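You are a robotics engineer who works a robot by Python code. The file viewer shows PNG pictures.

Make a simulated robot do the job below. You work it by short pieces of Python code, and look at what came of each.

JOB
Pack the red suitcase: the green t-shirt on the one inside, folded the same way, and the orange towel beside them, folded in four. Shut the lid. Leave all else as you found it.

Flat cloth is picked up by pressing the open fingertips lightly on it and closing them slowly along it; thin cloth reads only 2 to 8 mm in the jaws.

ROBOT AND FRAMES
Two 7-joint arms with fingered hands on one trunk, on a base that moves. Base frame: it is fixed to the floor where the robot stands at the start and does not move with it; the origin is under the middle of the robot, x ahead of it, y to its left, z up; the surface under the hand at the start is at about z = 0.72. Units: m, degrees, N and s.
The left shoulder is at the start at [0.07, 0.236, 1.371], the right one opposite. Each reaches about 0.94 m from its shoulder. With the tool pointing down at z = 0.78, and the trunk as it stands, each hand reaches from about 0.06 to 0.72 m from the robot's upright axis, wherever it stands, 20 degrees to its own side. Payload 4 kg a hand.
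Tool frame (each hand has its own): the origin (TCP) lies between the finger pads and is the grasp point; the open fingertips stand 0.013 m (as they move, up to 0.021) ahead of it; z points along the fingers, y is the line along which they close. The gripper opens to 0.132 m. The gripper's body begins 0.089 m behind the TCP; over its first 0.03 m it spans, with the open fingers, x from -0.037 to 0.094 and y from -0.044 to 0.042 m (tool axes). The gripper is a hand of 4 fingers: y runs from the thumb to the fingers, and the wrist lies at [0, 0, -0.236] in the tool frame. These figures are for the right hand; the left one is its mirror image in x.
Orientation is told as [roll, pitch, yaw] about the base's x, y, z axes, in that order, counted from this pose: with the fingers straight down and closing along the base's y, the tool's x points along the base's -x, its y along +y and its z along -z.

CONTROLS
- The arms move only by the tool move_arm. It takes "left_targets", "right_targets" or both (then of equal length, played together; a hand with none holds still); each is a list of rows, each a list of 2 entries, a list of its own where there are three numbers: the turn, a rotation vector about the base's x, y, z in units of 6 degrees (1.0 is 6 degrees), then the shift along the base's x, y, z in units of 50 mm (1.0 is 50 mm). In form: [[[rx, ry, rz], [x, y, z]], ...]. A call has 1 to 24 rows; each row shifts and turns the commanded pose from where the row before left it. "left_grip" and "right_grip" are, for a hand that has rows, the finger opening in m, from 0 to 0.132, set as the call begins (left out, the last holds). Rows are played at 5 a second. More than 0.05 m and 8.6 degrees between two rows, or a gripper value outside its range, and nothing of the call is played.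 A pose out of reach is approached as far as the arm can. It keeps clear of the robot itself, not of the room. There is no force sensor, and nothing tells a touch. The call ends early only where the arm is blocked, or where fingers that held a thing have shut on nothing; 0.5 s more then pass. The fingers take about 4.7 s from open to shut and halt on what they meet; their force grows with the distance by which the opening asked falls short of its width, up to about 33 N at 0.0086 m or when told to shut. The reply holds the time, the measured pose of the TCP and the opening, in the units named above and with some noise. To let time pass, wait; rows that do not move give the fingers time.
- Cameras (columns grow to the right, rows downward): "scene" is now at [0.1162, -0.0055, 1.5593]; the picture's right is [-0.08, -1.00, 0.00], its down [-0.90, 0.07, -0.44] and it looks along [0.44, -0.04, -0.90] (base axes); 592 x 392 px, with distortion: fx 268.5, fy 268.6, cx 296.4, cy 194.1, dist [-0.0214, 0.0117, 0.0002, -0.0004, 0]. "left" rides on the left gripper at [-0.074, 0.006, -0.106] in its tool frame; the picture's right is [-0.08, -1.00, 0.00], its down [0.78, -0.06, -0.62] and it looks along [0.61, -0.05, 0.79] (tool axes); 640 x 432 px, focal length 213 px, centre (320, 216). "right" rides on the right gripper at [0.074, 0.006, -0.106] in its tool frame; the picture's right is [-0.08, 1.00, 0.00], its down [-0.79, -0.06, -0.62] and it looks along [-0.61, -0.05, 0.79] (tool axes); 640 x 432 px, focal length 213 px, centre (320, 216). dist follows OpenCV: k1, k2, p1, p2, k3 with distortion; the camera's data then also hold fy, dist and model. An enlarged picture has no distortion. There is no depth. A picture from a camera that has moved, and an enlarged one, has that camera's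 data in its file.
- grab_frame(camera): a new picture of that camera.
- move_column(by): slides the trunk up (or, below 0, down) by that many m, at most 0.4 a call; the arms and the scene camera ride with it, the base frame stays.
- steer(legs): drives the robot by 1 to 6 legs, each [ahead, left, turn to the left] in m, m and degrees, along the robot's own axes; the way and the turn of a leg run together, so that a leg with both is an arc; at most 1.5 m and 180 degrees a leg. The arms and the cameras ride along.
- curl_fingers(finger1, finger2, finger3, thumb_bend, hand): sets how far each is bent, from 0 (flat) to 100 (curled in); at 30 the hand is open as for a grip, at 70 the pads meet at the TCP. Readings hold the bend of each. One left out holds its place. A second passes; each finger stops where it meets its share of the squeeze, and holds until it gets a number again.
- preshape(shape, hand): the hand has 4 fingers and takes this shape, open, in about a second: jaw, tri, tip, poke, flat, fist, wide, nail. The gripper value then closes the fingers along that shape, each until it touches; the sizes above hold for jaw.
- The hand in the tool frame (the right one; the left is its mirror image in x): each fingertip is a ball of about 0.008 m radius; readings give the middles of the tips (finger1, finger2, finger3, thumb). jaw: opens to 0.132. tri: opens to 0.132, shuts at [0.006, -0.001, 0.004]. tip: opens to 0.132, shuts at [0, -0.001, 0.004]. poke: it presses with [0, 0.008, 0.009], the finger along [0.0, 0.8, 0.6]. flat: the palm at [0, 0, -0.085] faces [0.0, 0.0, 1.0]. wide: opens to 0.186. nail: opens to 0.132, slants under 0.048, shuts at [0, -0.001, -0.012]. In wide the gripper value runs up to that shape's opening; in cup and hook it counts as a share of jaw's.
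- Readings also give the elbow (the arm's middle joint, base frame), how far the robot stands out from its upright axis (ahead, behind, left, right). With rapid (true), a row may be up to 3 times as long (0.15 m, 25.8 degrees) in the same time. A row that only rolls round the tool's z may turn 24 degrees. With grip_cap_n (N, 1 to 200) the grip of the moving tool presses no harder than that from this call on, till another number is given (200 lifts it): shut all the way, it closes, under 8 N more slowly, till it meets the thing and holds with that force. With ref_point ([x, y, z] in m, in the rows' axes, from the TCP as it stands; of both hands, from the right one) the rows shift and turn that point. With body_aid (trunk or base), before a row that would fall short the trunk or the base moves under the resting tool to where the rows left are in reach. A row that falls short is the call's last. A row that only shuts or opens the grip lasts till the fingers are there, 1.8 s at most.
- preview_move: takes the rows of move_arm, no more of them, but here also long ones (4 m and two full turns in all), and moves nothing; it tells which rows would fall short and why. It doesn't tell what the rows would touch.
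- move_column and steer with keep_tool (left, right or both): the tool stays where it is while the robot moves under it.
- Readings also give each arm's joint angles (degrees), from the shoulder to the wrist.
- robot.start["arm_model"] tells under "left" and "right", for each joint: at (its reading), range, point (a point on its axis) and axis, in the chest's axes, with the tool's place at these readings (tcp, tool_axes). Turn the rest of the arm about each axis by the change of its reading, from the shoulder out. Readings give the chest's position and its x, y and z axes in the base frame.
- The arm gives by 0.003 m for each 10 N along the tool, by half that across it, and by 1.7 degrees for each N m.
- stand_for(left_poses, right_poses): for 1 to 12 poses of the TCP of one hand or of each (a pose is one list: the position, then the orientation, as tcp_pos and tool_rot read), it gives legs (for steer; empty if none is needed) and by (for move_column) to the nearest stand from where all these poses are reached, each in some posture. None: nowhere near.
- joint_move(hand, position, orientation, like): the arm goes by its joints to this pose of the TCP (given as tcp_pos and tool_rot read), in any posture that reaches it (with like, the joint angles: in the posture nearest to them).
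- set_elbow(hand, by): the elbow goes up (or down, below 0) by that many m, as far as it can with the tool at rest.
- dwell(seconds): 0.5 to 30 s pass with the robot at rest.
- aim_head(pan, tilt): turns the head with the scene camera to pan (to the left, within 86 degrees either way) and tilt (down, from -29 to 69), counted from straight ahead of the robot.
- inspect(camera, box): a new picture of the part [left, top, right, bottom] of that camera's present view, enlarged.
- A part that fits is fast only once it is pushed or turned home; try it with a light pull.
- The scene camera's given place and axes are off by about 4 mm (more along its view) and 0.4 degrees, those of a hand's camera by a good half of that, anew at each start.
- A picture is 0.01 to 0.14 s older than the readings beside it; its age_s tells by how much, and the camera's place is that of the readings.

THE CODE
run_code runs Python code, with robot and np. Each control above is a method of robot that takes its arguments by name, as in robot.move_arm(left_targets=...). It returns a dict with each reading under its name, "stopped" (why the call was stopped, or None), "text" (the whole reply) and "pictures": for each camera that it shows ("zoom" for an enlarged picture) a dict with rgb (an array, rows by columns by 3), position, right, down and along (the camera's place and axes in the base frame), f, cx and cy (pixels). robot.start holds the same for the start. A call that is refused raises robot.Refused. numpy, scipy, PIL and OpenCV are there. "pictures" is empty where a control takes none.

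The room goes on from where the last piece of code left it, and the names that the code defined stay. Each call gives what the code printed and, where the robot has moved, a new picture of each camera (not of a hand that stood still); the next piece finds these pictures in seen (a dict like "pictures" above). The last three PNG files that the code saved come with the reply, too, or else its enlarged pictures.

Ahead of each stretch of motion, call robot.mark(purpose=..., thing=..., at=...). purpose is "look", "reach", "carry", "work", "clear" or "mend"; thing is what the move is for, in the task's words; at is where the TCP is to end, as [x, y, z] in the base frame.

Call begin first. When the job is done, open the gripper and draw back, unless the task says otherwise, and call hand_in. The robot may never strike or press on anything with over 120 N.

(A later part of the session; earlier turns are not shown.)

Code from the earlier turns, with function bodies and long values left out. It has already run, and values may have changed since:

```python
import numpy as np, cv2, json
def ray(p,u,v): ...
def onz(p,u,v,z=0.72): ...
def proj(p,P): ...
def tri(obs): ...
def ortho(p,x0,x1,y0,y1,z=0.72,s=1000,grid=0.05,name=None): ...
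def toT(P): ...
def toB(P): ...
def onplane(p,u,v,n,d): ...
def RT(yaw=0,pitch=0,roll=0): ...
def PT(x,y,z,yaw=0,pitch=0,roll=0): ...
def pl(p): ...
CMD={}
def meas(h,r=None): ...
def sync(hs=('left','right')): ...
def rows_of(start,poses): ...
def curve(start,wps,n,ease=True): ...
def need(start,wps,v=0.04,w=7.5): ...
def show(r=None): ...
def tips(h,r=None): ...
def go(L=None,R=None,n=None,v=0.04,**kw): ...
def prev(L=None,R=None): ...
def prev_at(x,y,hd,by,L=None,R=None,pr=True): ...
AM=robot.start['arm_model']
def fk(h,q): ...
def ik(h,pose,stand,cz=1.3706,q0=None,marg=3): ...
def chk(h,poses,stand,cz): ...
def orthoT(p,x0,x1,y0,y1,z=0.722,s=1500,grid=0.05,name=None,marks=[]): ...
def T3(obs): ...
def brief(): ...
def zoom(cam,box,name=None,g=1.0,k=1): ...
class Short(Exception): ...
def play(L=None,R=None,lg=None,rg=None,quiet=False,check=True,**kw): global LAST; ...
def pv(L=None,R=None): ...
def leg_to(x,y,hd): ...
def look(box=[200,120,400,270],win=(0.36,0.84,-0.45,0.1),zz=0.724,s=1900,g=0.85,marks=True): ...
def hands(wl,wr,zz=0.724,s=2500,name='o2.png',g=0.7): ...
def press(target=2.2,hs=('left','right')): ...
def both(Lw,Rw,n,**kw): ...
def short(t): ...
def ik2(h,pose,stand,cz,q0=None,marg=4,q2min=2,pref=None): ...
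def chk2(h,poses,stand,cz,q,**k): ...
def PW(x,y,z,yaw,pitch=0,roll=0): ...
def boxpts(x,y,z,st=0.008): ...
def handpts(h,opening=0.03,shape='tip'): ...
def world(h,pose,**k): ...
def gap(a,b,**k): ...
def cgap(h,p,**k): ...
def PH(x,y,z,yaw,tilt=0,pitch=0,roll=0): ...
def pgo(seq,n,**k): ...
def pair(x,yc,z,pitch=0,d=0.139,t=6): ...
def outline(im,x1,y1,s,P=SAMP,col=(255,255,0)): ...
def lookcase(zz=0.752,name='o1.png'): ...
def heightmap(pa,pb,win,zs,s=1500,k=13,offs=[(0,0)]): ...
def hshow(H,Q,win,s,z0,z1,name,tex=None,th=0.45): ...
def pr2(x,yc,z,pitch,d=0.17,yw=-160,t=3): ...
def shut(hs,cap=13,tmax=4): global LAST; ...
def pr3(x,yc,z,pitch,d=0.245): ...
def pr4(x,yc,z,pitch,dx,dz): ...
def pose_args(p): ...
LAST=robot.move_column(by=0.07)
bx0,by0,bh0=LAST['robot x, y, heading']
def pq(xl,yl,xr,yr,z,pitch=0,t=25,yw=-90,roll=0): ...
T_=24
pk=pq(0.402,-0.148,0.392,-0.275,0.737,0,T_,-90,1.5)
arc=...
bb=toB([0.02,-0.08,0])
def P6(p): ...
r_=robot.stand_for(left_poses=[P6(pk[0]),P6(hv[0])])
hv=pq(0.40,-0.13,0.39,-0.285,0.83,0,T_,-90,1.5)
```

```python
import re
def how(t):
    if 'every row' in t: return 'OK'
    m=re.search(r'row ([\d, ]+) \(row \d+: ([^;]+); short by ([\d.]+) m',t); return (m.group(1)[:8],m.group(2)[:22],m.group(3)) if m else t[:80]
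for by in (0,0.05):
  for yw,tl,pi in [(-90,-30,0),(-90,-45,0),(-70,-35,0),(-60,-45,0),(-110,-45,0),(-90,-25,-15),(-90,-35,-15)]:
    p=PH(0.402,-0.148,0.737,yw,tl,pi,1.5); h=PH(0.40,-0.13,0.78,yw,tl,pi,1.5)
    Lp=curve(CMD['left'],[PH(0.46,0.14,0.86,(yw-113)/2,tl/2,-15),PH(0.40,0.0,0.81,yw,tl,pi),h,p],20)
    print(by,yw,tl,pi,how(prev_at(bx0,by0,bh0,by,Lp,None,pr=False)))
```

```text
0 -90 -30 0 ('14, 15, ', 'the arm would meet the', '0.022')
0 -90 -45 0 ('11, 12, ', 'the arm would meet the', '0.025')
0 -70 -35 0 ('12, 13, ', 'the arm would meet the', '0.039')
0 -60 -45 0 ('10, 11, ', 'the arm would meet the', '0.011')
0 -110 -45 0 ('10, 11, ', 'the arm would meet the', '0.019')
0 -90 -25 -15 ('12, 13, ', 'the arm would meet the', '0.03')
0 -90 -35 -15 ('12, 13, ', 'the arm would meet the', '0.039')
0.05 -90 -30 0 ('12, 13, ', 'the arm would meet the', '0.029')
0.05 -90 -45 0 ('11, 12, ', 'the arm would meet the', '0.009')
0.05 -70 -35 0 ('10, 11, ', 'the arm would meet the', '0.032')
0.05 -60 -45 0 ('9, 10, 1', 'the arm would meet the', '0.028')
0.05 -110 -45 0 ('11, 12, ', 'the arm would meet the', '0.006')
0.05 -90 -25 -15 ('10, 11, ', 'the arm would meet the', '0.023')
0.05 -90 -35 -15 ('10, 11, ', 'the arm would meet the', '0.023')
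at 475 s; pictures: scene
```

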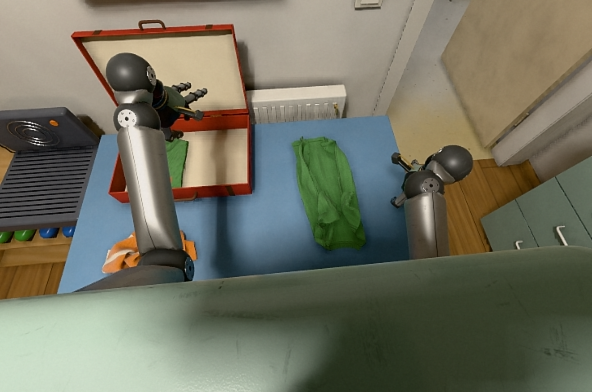

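```python
hvL=PH(0.41,-0.135,0.85,-90,-24,0,1.5)
for yw in (-90,-100):
    print('yaw',yw)
    seqL=[PH(0.41,-0.135,0.85,yw,-24,0,1.5),PH(0.402,-0.148,0.737,yw,-24,0,1.5),PH(0.44,-0.144,0.83,yw,-24,-8),PH(0.52,-0.13,0.885,yw,-24,-15)]
    chk2('left',seqL,(bx0,by0,bh0),1.335,[25,10,-55,95,-65,-55,105])
    b2=toB([0.093,-0.054,0])
    chk2('left',[PH(0.575,-0.13,0.885,yw,-24,-15),PH(0.65,-0.115,0.845,yw,-24,-12),PH(0.69,-0.108,0.765,yw,-24,-8),PH(0.78,-0.10,0.76,yw,-24,-25)],(b2[0],b2[1],bh0),1.335,[35,10,-50,90,-70,-50,110])
```

```text
yaw -90
   [ 0.41  -0.135  0.85 ] [ 33.  16. -60. 103. -80. -43. 148.] 0.0 0.0 elbow [ 0.27  0.3  -0.28]
   [ 0.402 -0.148  0.737] [ 25.  15. -64.  87. -55. -43. 121.] 0.0 0.0 elbow [ 0.23  0.3  -0.3 ]
   [ 0.44  -0.144  0.83 ] [ 31.  16. -60.  99. -69. -48. 134.] 0.0 0.0 elbow [ 0.26  0.3  -0.28]
   [ 0.52  -0.13   0.885] [ 39.  16. -57.  98. -72. -47. 133.] 0.0 0.0 elbow [ 0.3   0.31 -0.25]
   [ 0.575 -0.13   0.885] [ 32.  11. -46.  97. -77. -53. 128.] 0.0 0.0 elbow [ 0.27  0.28 -0.28]
   [ 0.65  -0.115  0.845] [ 38.  10. -46.  76. -67. -43. 111.] 0.0 0.0 elbow [ 0.3   0.27 -0.26]
   [ 0.69  -0.108  0.765] [ 48.   6. -62.  49. -54. -23. 103.] 0.0 0.0 elbow [ 0.34  0.24 -0.22]
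   [ 0.78 -0.1   0.76] [ 50.   3. -69.  39. -34. -17.  90.] 0.0 0.0 elbow [ 0.34  0.23 -0.21]
yaw -100
   [ 0.41  -0.135  0.85 ] [ 38.  16. -63. 100. -80. -36. 140.] 0.0 0.0 elbow [ 0.29  0.3  -0.26]
   [ 0.402 -0.148  0.737] [ 30.  14. -68.  84. -59. -37. 117.] 0.0 0.0 elbow [ 0.25  0.29 -0.29]
   [ 0.44  -0.144  0.83 ] [ 37.  15. -64.  96. -71. -41. 130.] 0.0 0.0 elbow [ 0.28  0.3  -0.26]
   [ 0.52  -0.13   0.885] [ 44.  16. -61.  95. -74. -40. 128.] 0.0 0.0 elbow [ 0.32  0.3  -0.23]
   [ 0.575 -0.13   0.885] [ 37.  12. -50.  93. -80. -46. 123.] 0.0 0.0 elbow [ 0.29  0.28 -0.26]
   [ 0.65  -0.115  0.845] [ 44.  10. -51.  71. -71. -38. 106.] 0.0 0.0 elbow [ 0.32  0.27 -0.24]
   [ 0.69  -0.108  0.765] [ 55.   3. -74.  41. -56. -11. 100.] 0.0 0.0 elbow [ 0.36  0.22 -0.19]
   [ 0.78 -0.1   0.76] [ 59.   2. -92.  37. -33.  -3. 101.] 2.8 0.9 elbow [ 0.37  0.22 -0.18]
at 475 s; pictures: none, as the robot has not moved
```

```python
robot.mark(purpose='reach',thing='green t-shirt',at=[float(v) for v in pk[0][0]])
tg=PH(0.41,-0.135,0.835,-90,-24,0,1.5); p,e=pose_args(tg)
LAST=robot.joint_move(hand='left',position=p,orientation=e,like=[31,16,-61,101,-75,-43,142]); sync(['left']); show(); print(LAST['left_elbow'])
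hv=pq(0.401,-0.146,0.391,-0.278,0.772,0,T_,-90,1.5)
Lp=curve(CMD['left'],[hv[0],pk[0]],6)+curve(pk[0],[a[0] for a in arc[:2]],8); Rp=curve(CMD['right'],[hv[1],pk[1]],6)+curve(pk[1],[a[1] for a in arc[:2]],8)
print(pv(Lp,Rp))
```

```text
t 478.5 stopped None base [0.0456, -0.0476, 8.4] chest z 1.3354
  left T [ 0.4103 -0.1359  0.8348] rpy [  1.5 -23.9 -89.7] err mm [0. 0. 0.] w 0.0299 bend [1.0, 61.0, 1.0, 61.0] q [31.5, 16.0, -59.9, 102.0, -77.2, -44.4, 145.1]
  right T [ 0.4712 -0.3892  0.8308] rpy [   6.    10.4 -134.2] err mm [1.  1.  0.8] w 0.0358 bend [1.0, 59.0, 2.0, 59.0] q [-6.3, 1.9, 8.1, 114.0, 47.5, -100.0, -9.1]
[0.2639, 0.2931, 1.0529]
right hand would fall short: row 6 (row 6: the arm would meet the robot's body; short by 0.01 m and 0.0 degrees; another posture of the arm reaches th
at 479 s; pictures: scene, left
```

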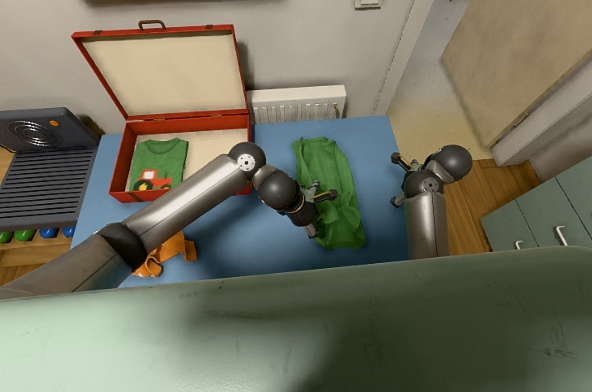

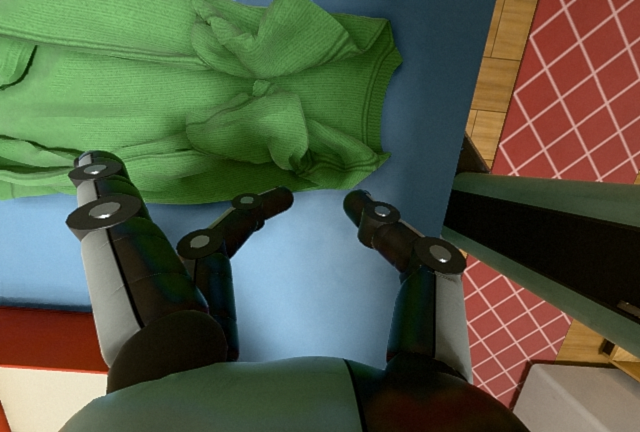

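```python
print(LAST['right_elbow'])
for yw,tl,x in [(-90,24,0.392),(-90,20,0.392),(-100,24,0.392),(-110,22,0.392),(-80,24,0.392),(-90,24,0.40),(-100,20,0.395),(-120,20,0.392)]:
    p=PH(x,-0.275,0.735,yw,tl,0,1.5); h=PH(x,-0.28,0.775,yw,tl,0,1.5)
    print(yw,tl,x,how(pv(None,curve(CMD['right'],[h,p],10))),round(gap(pk[0],p,opening=0.04,shape='tip'),3))
```

```text
[0.147, -0.2859, 0.987]
-90 24 0.392 ('10', 'the arm would meet the', '0.008') 0.028
-90 20 0.392 ('10', 'the arm would meet the', '0.009') 0.02
-100 24 0.392 ('9', 'the arm would meet the', '0.017') 0.026
-110 22 0.392 ('8, 9, 10', 'the arm would meet the', '0.007') 0.022
-80 24 0.392 OK 0.025
-90 24 0.4 ('10', 'the arm would meet the', '0.008') 0.028
-100 20 0.395 ('9', 'the arm would meet the', '0.008') 0.019
-120 20 0.392 ('7, 8, 9,', 'the arm would meet the', '0.007') 0.021
at 479 s; pictures: scene
```

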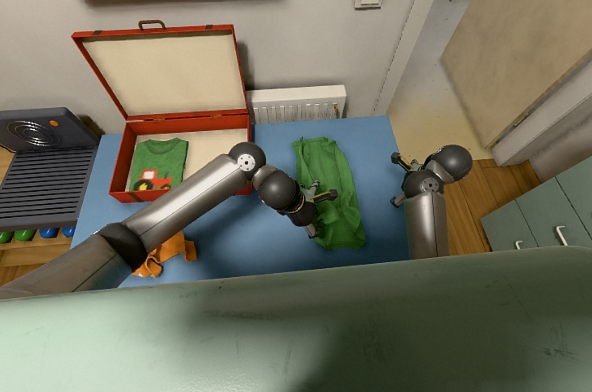

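```python
hvL=PH(0.401,-0.146,0.772,-90,-24,0,1.5); hvR=PH(0.391,-0.279,0.772,-80,24,0,1.5)
Lp=curve(CMD['left'],[hvL],10); Rp=curve(CMD['right'],[PH(0.41,-0.33,0.80,-95,20,-3,1),hvR],10)
print([round(gap(a,b,opening=0.04,shape='tip'),3) for a,b in zip(Lp,Rp)])
play(Lp,Rp,lg=0.04,rg=0.04)
hands((0.41,-0.17),(0.41,-0.25),zz=0.73,s=3000)
```

```text
[np.float64(0.148), np.float64(0.139), np.float64(0.127), np.float64(0.113), np.float64(0.099), np.float64(0.088), np.float64(0.077), np.float64(0.062), np.float64(0.044), np.float64(0.031)]
t 481.5 stopped None base [0.0456, -0.0476, 8.4] chest z 1.3348
  left T [ 0.4007 -0.1462  0.7726] rpy [  1.5 -23.9 -90.3] err mm [-0.3 -0.3  0.6] w 0.0392 bend [1.0, 58.0, 1.0, 58.0] q [29.9, 16.7, -67.3, 94.5, -61.2, -43.2, 132.3]
  right T [ 0.391  -0.2776  0.7734] rpy [  1.5  24.  -80. ] err mm [-0.2  1.4  1.4] w 0.0383 bend [1.0, 58.0, 2.0, 58.0] q [-9.1, -9.8, 12.6, 107.6, 46.7, -111.1, -68.9]
at 482 s; pictures: scene, right, left, o2.png
```

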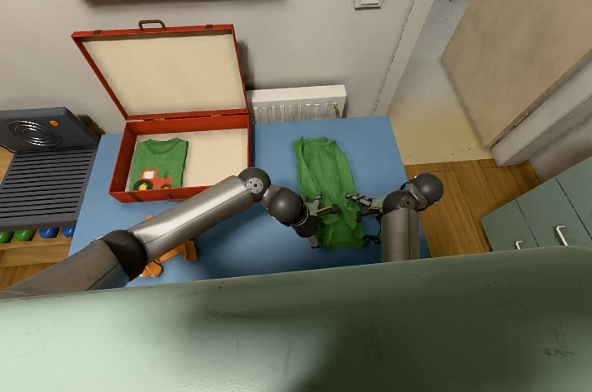

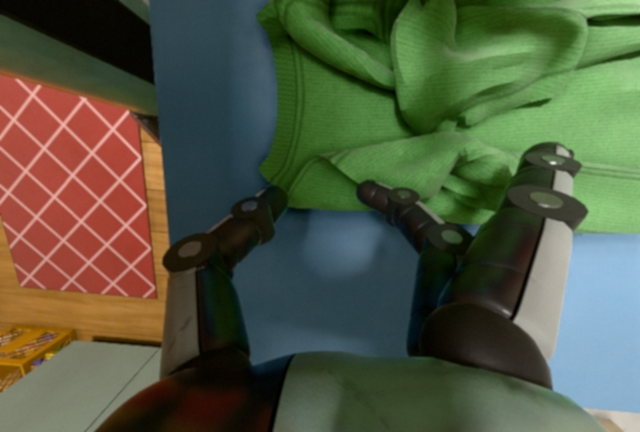

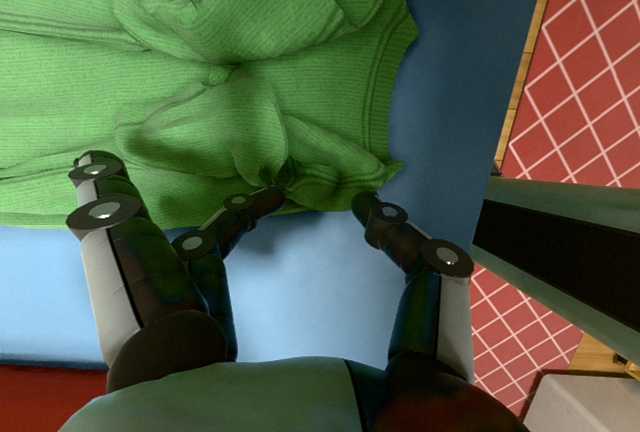

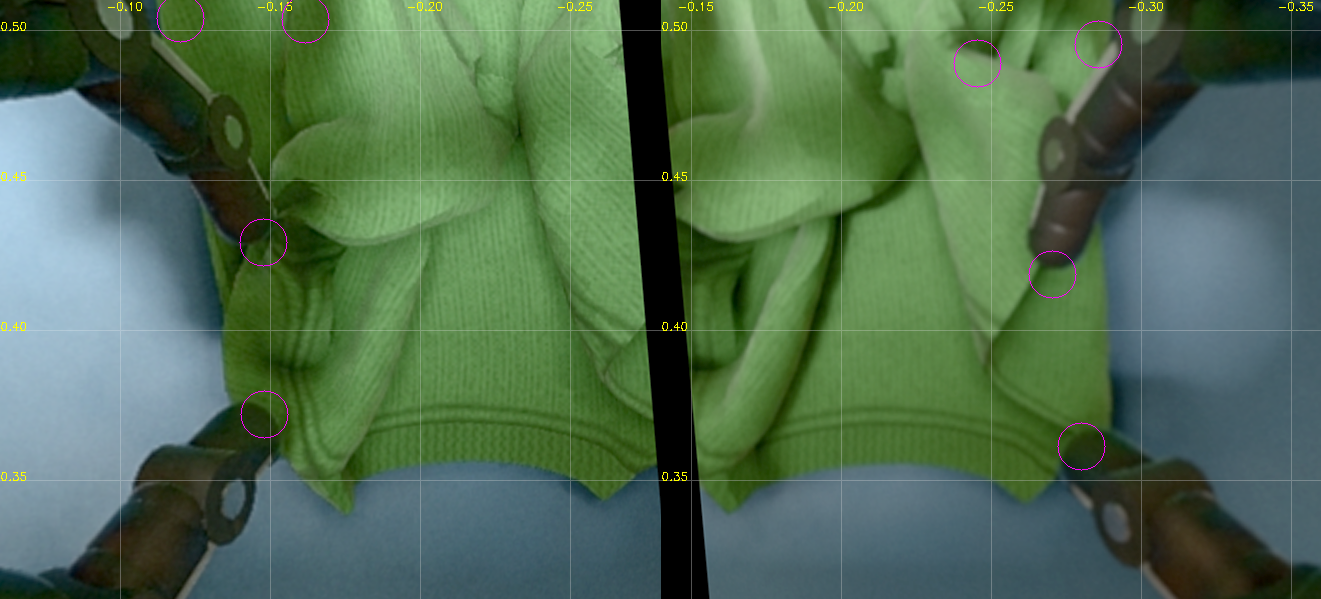

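```python
robot.mark(purpose='work',thing='green t-shirt',at=[float(v) for v in toB([0.71,-0.235,0.765])])
pL=PH(0.403,-0.149,0.738,-90,-24,0,3); pR=PH(0.397,-0.275,0.737,-81,24,0,2.5)
go([pL],[pR],n=4,quiet=True); brief()
press(2.6); shut(['left','right'],cap=14); show()
```

```text
483.5  | l cmd z 0.7380 dz 1.2 tipz [-12.    5.  -12.1   4.9] tipy [103.4  28.2 103.3 -28.9] w 0.0396 | r cmd z 0.7370 dz 2.0 tipz [-11.6   4.9 -10.9   4.6] tipy [102.2  28.3 101.4 -29.9] w 0.0389
484.1  | l cmd z 0.7361 dz 2.6 tipz [-12.    5.  -12.1   4.9] tipy [103.4  28.2 103.3 -28.9] w 0.0401 | r cmd z 0.7359 dz 2.8 tipz [-11.6   4.9 -10.9   4.6] tipy [102.2  28.3 101.4 -29.9] w 0.0396
487.6  | l cmd z 0.7361 dz 2.7 tipz [-1.1  5.5  0.6  2.8] tipy [88.7 14.3 83.  -4.7] w 0.0023 | r cmd z 0.7359 dz 2.5 tipz [ 0.3  5.1 -1.8  3.1] tipy [86.2 13.7 90.4 -5.8] w 0.0047
t 487.6 stopped None base [0.0456, -0.0476, 8.4] chest z 1.335
  left T [ 0.403  -0.1494  0.7388] rpy [  3.2 -24.2 -90.6] err mm [ 0.  -0.4  2.7] w 0.0023 bend [16.0, 66.0, 22.0, 70.0] q [28.2, 16.7, -70.2, 90.0, -51.3, -42.4, 123.8]
  right T [ 0.3983 -0.2729  0.7384] rpy [  3.   23.9 -80.6] err mm [1.  2.2 2.5] w 0.0047 bend [16.0, 66.0, 14.0, 70.0] q [-5.7, -9.7, 11.5, 98.7, 65.5, -106.6, -86.1]
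at 488 s; pictures: scene, right, left
```

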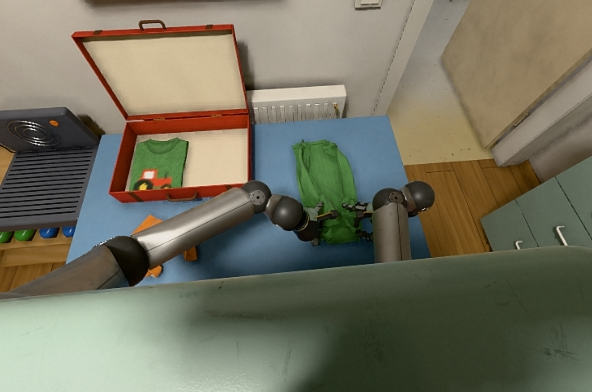

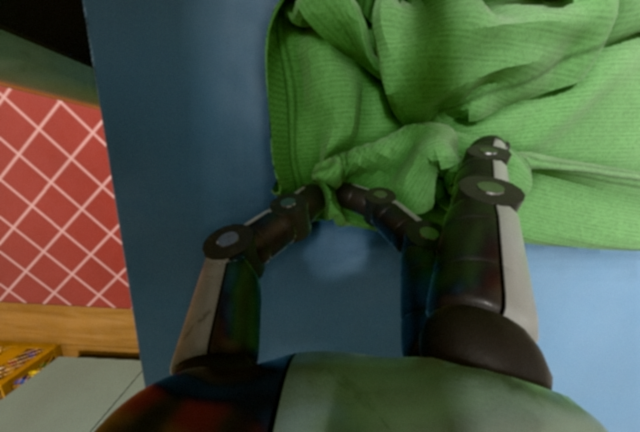

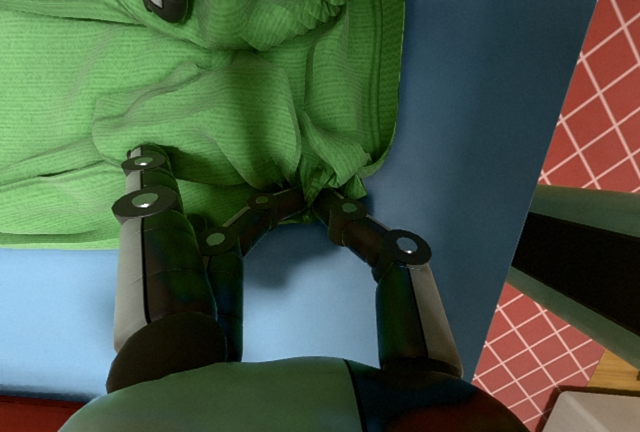

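```python
def pq2(xl,yl,xr,yr,z,pitch=0,t=24,ywr=-85): return PH(xl,yl,z,-90,-t,pitch,1),PH(xr,yr,z,ywr,t,pitch,1)
up=[pq2(0.418,-0.147,0.414,-0.276,0.80,-6,24,-82),pq2(0.47,-0.138,0.47,-0.27,0.865,-15),pq2(0.53,-0.128,0.535,-0.263,0.89,-20,24,-90)]
pgo(up,13)
zs=zoom('scene',[270,120,400,255],'z1.png',g=0.7,k=1.8)
```

```text
t 492.4 stopped None base [0.0456, -0.0476, 8.4] chest z 1.3346
  left T [ 0.5292 -0.1263  0.89  ] rpy [ 22.5 -22.3 -99. ] err mm [-1.   1.5  0. ] w 0.0022 bend [27.0, 66.0, 26.0, 70.0] q [40.1, 19.5, -61.2, 102.9, -64.4, -49.4, 130.6]
  right T [ 0.5357 -0.2613  0.8904] rpy [ 22.6  22.1 -81.2] err mm [0.5 1.8 0.4] w 0.0041 bend [16.0, 66.0, 26.0, 70.0] q [4.4, -7.0, 5.1, 112.7, 66.3, -110.0, -71.9]
at 492 s; pictures: scene, right, left, z1.png
```

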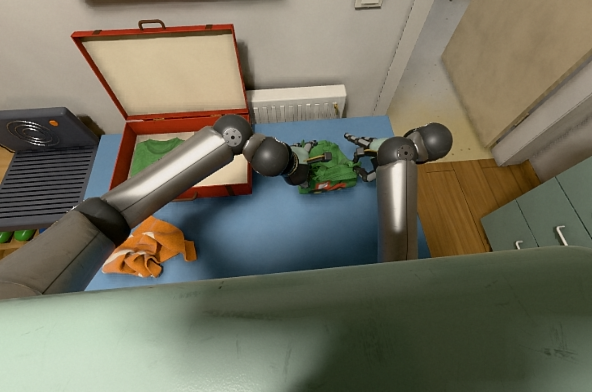

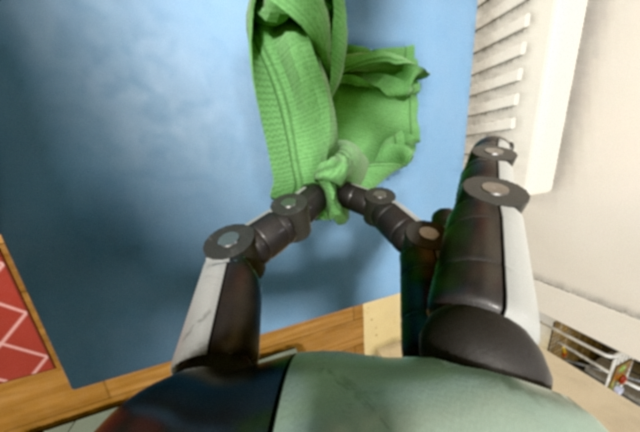

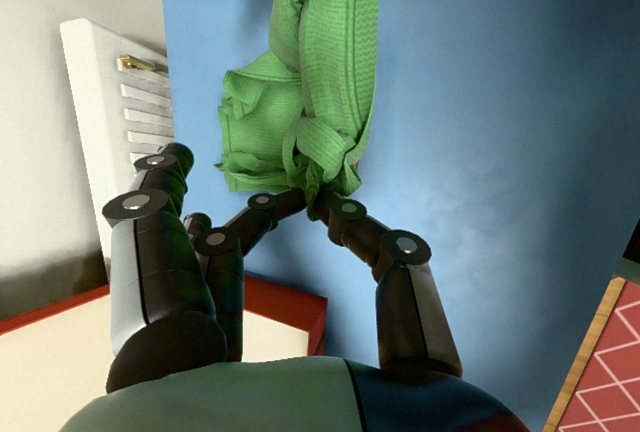

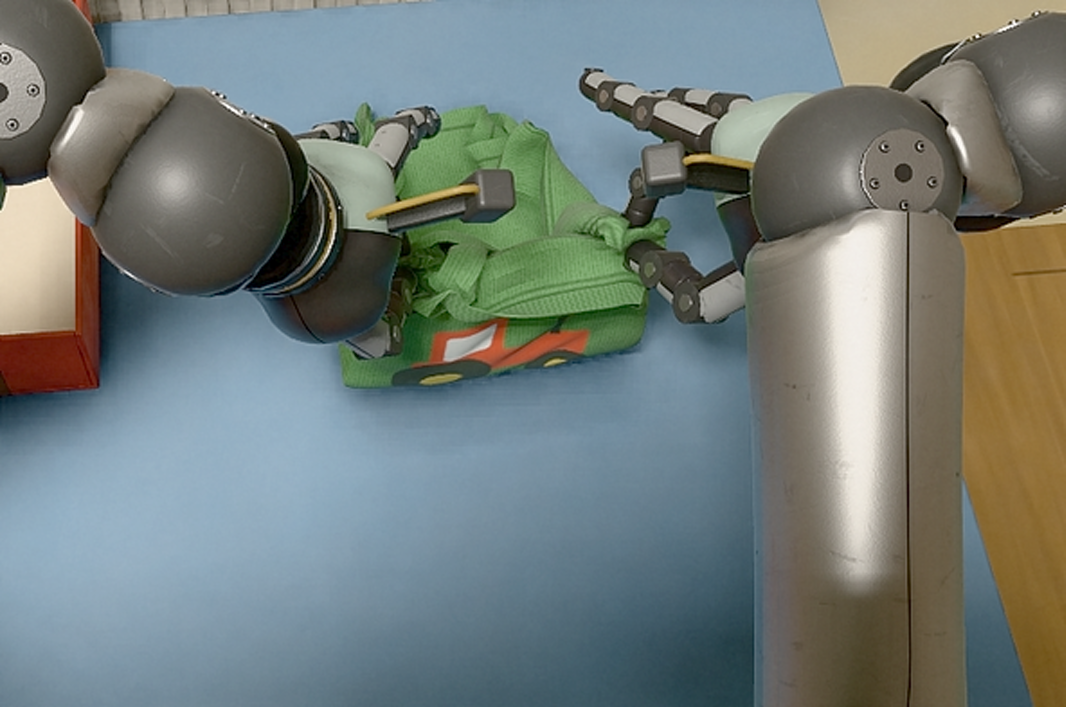

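```python
for uv in [(345,385),(500,372),(640,345)]: print(toT(onz(zs,uv[0]/1.8,uv[1]/1.8,0.74)).round(3))
b2=toB([0.09,-0.052,0])
LAST=robot.steer(legs=[leg_to(b2[0],b2[1],8.3)]); sync(); show()
dn=[pq2(0.635,-0.112,0.645,-0.248,0.858,-14,24,-90),pq2(0.68,-0.104,0.695,-0.24,0.805,-8,24,-90),pq2(0.692,-0.102,0.708,-0.238,0.772,-4,24,-90)]
br=[pq2(0.78,-0.096,0.795,-0.232,0.76,-12,24,-90)]
print(pv([a[0] for a in dn+br],[a[1] for a in dn+br]))
```

```text
[ 0.539 -0.098  0.74 ]
[ 0.54  -0.195  0.74 ]
[ 0.552 -0.286  0.74 ]
t 494.0 stopped None base [0.1023, -0.0399, 8.2] chest z 1.3346
  left T [ 0.5815 -0.1269  0.8898] rpy [ 22.5 -22.3 -99.1] err mm [0. 0. 0.] w 0.0022 bend [27.0, 66.0, 26.0, 70.0] q [40.1, 19.4, -61.3, 102.9, -64.4, -49.5, 130.7]
  right T [ 0.5874 -0.2615  0.8906] rpy [ 22.5  22.1 -81.4] err mm [0. 0. 0.] w 0.0041 bend [16.0, 66.0, 26.0, 70.0] q [4.4, -7.0, 5.0, 112.8, 66.3, -110.0, -71.8]
right hand would fall short: row 2, 3, 4 (row 2: the arm would meet the robot's body; short by 0.024 m and 2.0 degrees; another posture of the arm rea
at 495 s; pictures: scene, right, left
```

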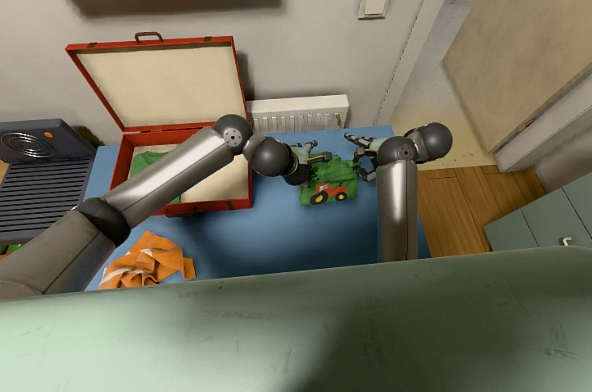

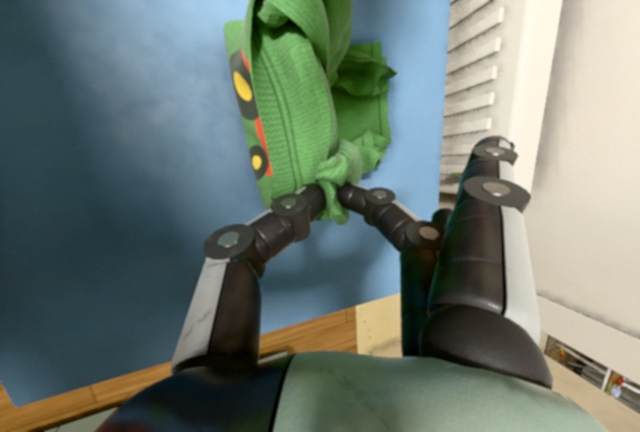

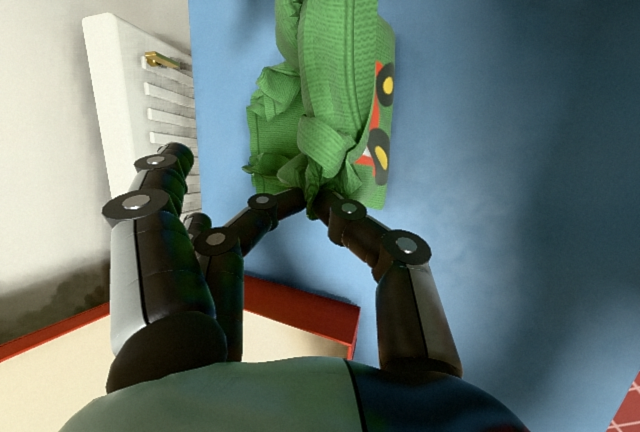

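```python
def mk(ywr,tr):
    d=[(0.635,-0.112,0.645,-0.248,0.858,-14),(0.68,-0.104,0.695,-0.24,0.805,-8),(0.692,-0.102,0.708,-0.238,0.772,-4),(0.78,-0.096,0.795,-0.232,0.76,-12)]
    return [(PH(a,b,z,-90,-24,p,1),PH(c,e,z,ywr,tr,p,1)) for a,b,c,e,z,p in d]
for ywr,tr in [(-80,24),(-70,24),(-100,24),(-110,24),(-90,18),(-90,30)]:
    S=mk(ywr,tr); Lp=curve(CMD['left'],[s_[0] for s_ in S],16); Rp=curve(CMD['right'],[s_[1] for s_ in S],16)
    print(ywr,tr,pv(Lp,Rp)[:140],round(gap(*S[2],opening=0.03,shape='tip'),3))
```

```text
-80 24 every row is in reach 0.035
-70 24 every row is in reach 0.032
-100 24 right hand would fall short: row 6, 7, 8, 9, 10, 11, 12, 13, 14, 15, 16 (row 6: the arm would meet the robot's body; short by 0.016 m and 1. 0.035
-110 24 right hand would fall short: row 5, 6, 7, 8, 9, 10, 11, 12, 13, 14, 15, 16 (row 5: the arm would meet the robot's body; short by 0.006 m and 0.035
-90 18 right hand would fall short: row 8, 9, 10, 11, 12, 13, 14, 15, 16 (row 8: the arm would meet the robot's body; short by 0.021 m and 2.0 degr 0.026
-90 30 every row is in reach 0.049
at 495 s; pictures: scene
```

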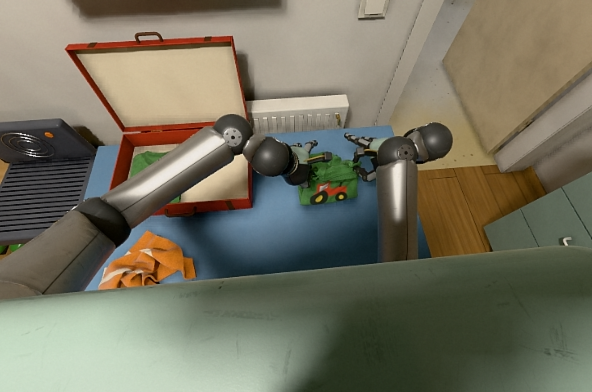

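```python
S=mk(-81,25)
pgo(S[:3],11)
z=look([250,100,400,250],win=(0.50,0.84,-0.36,0.02),s=2400,zz=0.735)
hands((0.71,-0.14),(0.72,-0.21),zz=0.735,s=3000)
```

```text
t 498.5 stopped None base [0.1021, -0.0399, 8.2] chest z 1.3343
  left T [ 0.6915 -0.1022  0.7723] rpy [  5.4 -24.  -91.6] err mm [-0.5 -0.2  0.3] w 0.0022 bend [27.0, 66.0, 26.0, 70.0] q [49.4, 5.5, -59.6, 47.6, -58.8, -23.4, 104.9]
  right T [ 0.7078 -0.238   0.7722] rpy [  5.7  24.2 -78.9] err mm [-0.2 -0.   0.2] w 0.004 bend [16.0, 66.0, 26.0, 70.0] q [38.2, -12.8, 28.4, 51.6, 51.5, -87.0, -76.3]
at 499 s; pictures: scene, right, left, o1.png, o2.png
```

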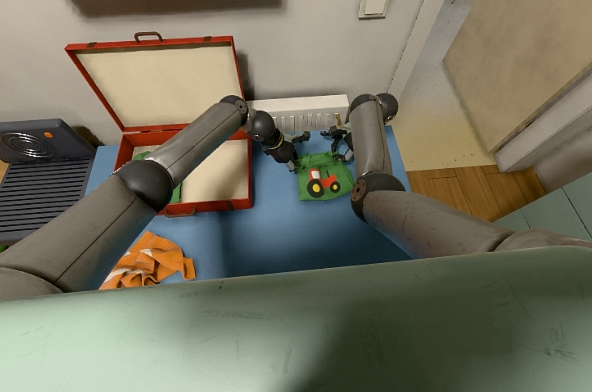

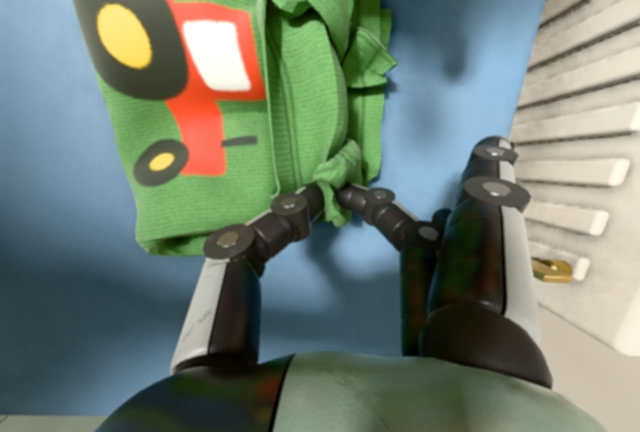

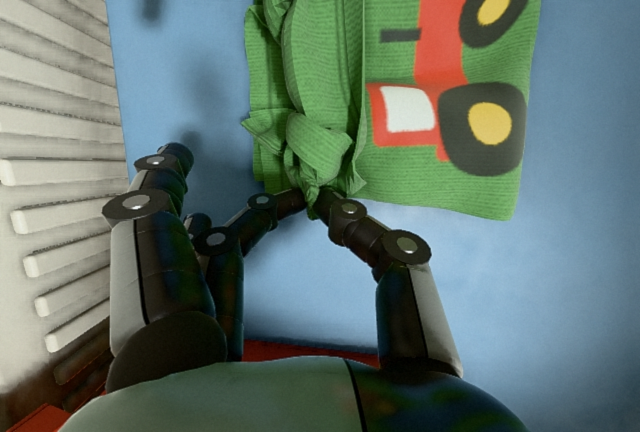

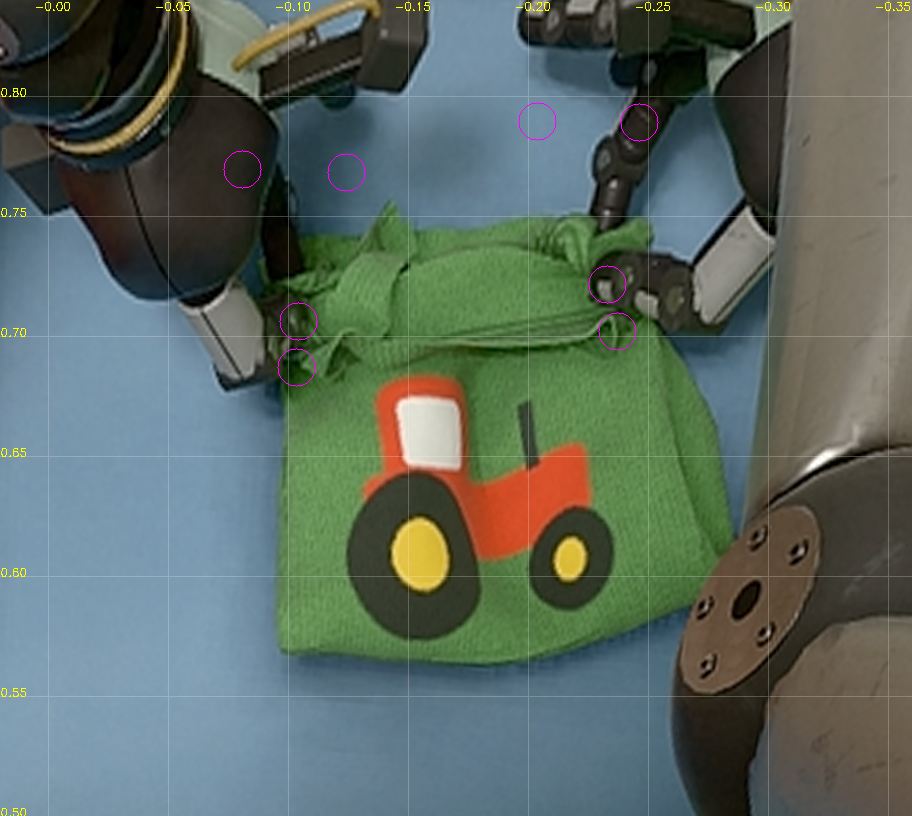

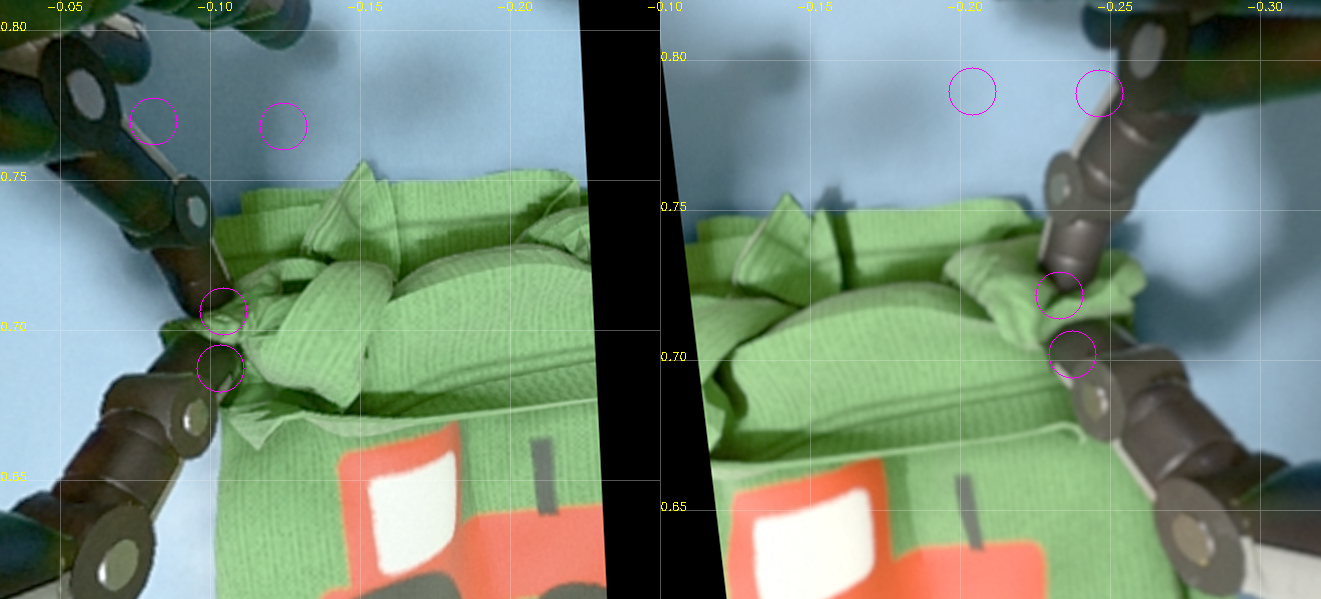

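```python
def mk1(a,b,c,e,z,p,ywr=-81,tr=25): return (PH(a,b,z,-90,-24,p,1),PH(c,e,z,ywr,tr,p,1))
S=[mk1(0.63,-0.112,0.64,-0.25,0.835,-12),mk1(0.56,-0.122,0.565,-0.26,0.862,-16),mk1(0.61,-0.116,0.615,-0.254,0.825,-10),mk1(0.652,-0.112,0.66,-0.25,0.772,-4)]
pgo(S,16)
z=look([250,100,400,250],win=(0.50,0.84,-0.36,0.02),s=2400,zz=0.735)
```

```text
t 502.2 stopped None base [0.1021, -0.0399, 8.2] chest z 1.3348
  left T [ 0.6518 -0.1117  0.7722] rpy [  5.4 -23.9 -91.8] err mm [-0.3  0.2  0.2] w 0.0022 bend [27.0, 67.0, 26.0, 70.0] q [44.5, 9.1, -59.6, 60.1, -59.5, -28.4, 110.5]
  right T [ 0.6597 -0.2499  0.7722] rpy [  5.3  24.6 -78.9] err mm [-0.3  0.   0.2] w 0.004 bend [16.0, 66.0, 26.0, 70.0] q [27.5, -11.7, 20.5, 65.9, 53.6, -96.6, -76.3]
at 502 s; pictures: scene, right, left, o1.png
```

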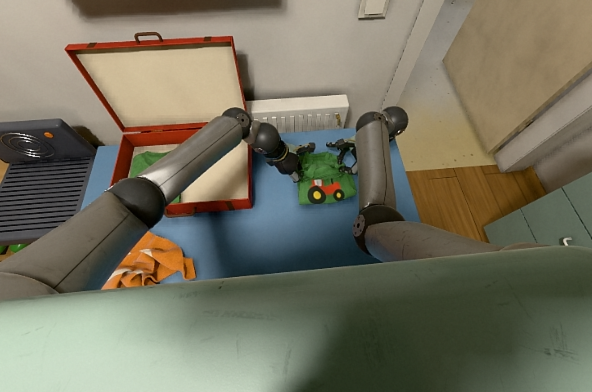

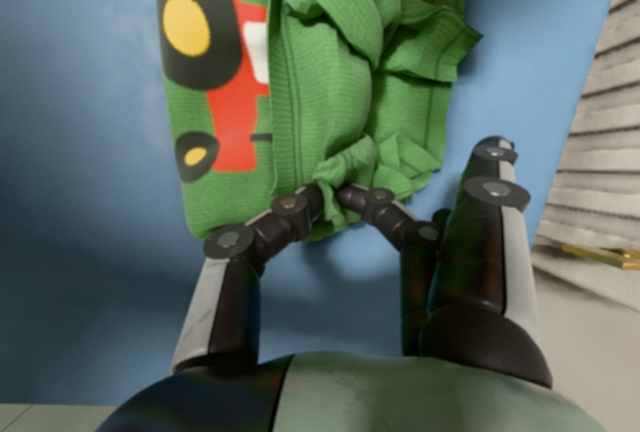

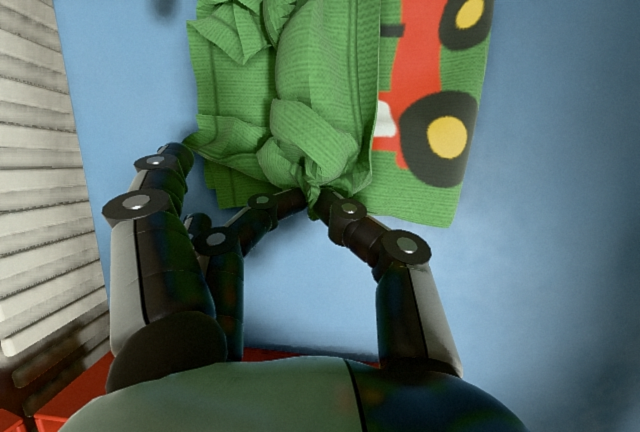

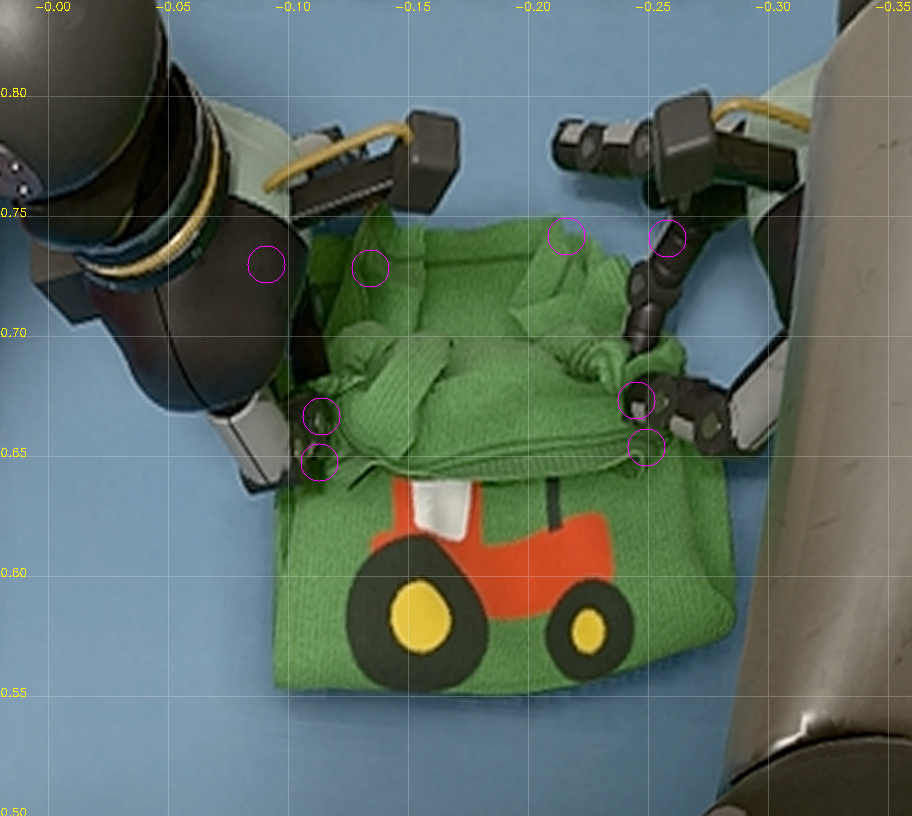

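```python
play([CMD['left']],[CMD['right']],lg=0.032,rg=0.032,quiet=True,check=False)
hands((0.68,-0.15),(0.68,-0.22),zz=0.745,s=3000,name='o3.png')
S=[mk1(0.675,-0.113,0.683,-0.247,0.766,-6),mk1(0.73,-0.111,0.738,-0.245,0.764,-8)]
pgo(S,7,quiet=True); brief()
z=look([250,100,400,250],win=(0.50,0.84,-0.36,0.02),s=2400,zz=0.735)
```

```text
507.2  | l cmd z 0.7640 dz 0.9 tipz [-11.2   4.6 -11.7   3.9] tipy [102.2  24.3 102.8 -24.8] w 0.0317 | r cmd z 0.7640 dz 0.0 tipz [-12.5   4.6 -12.    3.5] tipy [101.7  24.1 103.5 -27.1] w 0.0311
at 507 s; pictures: scene, right, left, o3.png, o1.png
```

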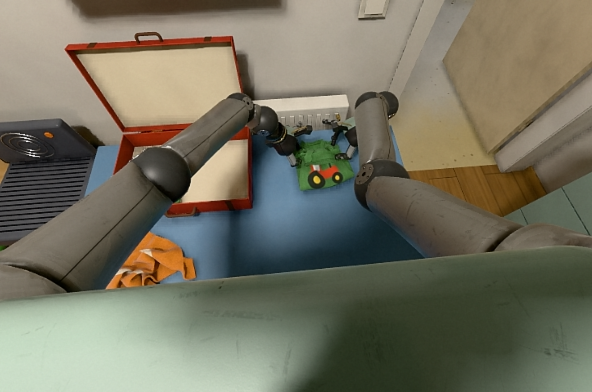

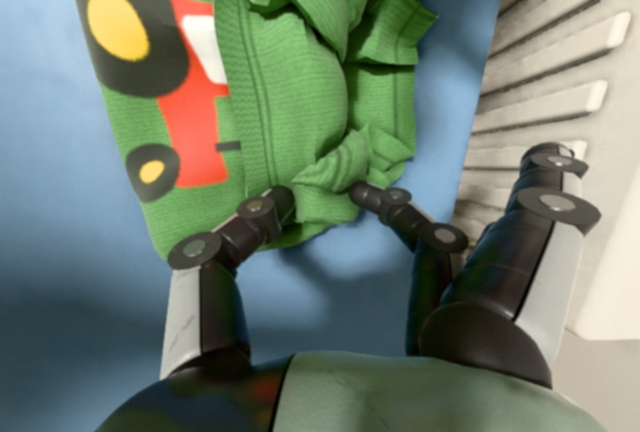

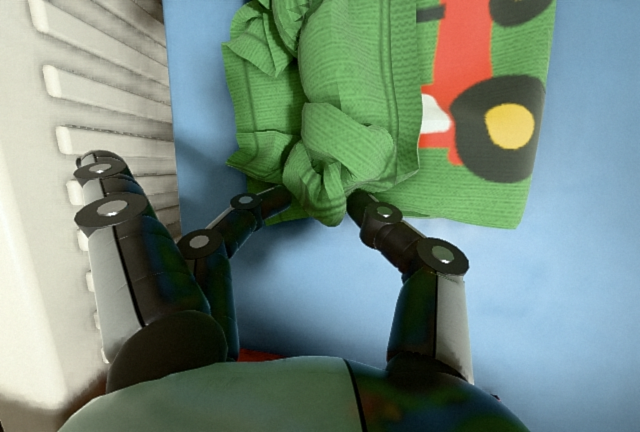

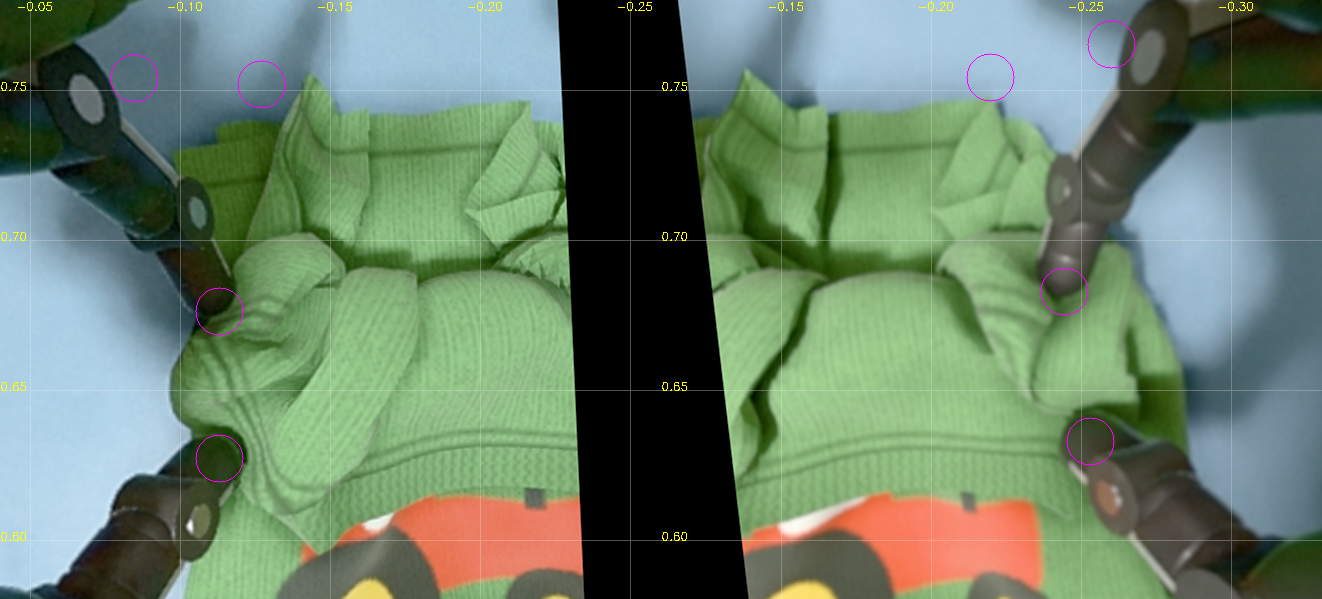

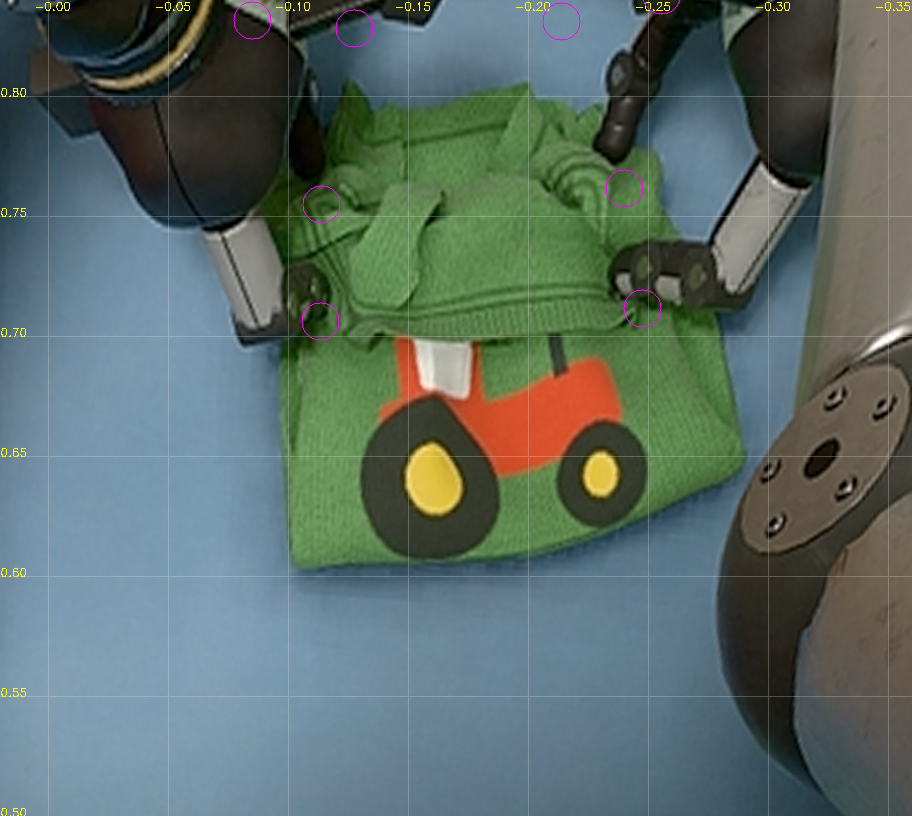

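```python
robot.mark(purpose='mend',thing='green t-shirt',at=[float(v) for v in toB([0.64,-0.215,0.75])])
S=[mk1(0.728,-0.111,0.736,-0.245,0.749,-2),mk1(0.685,-0.096,0.688,-0.23,0.749,-2),mk1(0.64,-0.08,0.635,-0.214,0.749,-2)]
pgo(S[:1],2,quiet=True); brief()
pgo(S[1:],7,quiet=True); brief()
a,b=mk1(0.635,-0.07,0.63,-0.222,0.815,-12)
both([mk1(0.64,-0.079,0.635,-0.215,0.785,-4)[0],PH(0.61,0.0,0.86,-95,-20,-15)],[mk1(0.64,-0.079,0.635,-0.215,0.785,-4)[1],PH(0.60,-0.25,0.84,-84,28,-22)],8,lg=0.04,rg=0.07)
z=look([250,100,400,250],win=(0.48,0.82,-0.34,0.04),s=2400,zz=0.735)
```

```text
510.3  | l cmd z 0.7490 dz 0.5 tipz [-11.2   4.6 -11.7   3.9] tipy [102.2  24.3 102.8 -24.8] w 0.0317 | r cmd z 0.7490 dz 0.9 tipz [-13.    3.5 -12.    2.7] tipy [104.   23.7 103.5 -25.1] w 0.0340
514.7  | l cmd z 0.7490 dz 0.7 tipz [-11.2   4.6 -11.7   3.9] tipy [102.2  24.3 102.8 -24.8] w 0.0317 | r cmd z 0.7490 dz 0.7 tipz [-10.4   5.2  -8.    3. ] tipy [100.6  18.4  97.8 -19. ] w 0.0229
Traceback (most recent call last):
  File "code198", line 6, in <module>
    both([mk1(0.64,-0.079,0.635,-0.215,0.785,-4)[0],PH(0.61,0.0,0.86,-95,-20,-15)],[mk1(0.64,-0.079,0.635,-0.215,0.785,-4)[1],PH(0.60,-0.25,0.84,-84,28,-22)],8,lg=0.04,rg=0.07)
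    ~~~~^^^^^^^^^^^^^^^^^^^^^^^^^^^^^^^^^^^^^^^^^^^^^^^^^^^^^^^^^^^^^^^^^^^^^^^^^^^^^^^^^^^^^^^^^^^^^^^^^^^^^^^^^^^^^^^^^^^^^^^^^^^^^^^^^^^^^^^^^^^^^^^^^^^^^^^^^^^^^^^^^^^^^^^^
  File "code45", line 8, in both
    return play(cv(CMD['left'],Lw) if Lw else None,cv(CMD['right'],Rw) if Rw else None,**kw)
  File "code22", line 13, in play
    if 'every row is in reach' not in t: raise Short(' | '.join(l for l in t.split('\n') if 'fingertips' not in l))
                                         ^^^^^^^^^^^^^^^^^^^^^^^^^^^^^^^^^^^^^^^^^^^^^^^^^^^^^^^^^^^^^^^^^^^^^^^^^^
Short: right hand would fall short: row 4, 5, 6, 7, 8 (row 4: the arm would meet the robot's body; short by 0.006 m and 0.0 degrees; another posture of the arm reaches the last pose; with body_aid the robot looks for a place from which the rows are in reach)
at 515 s; pictures: scene, right, left
```

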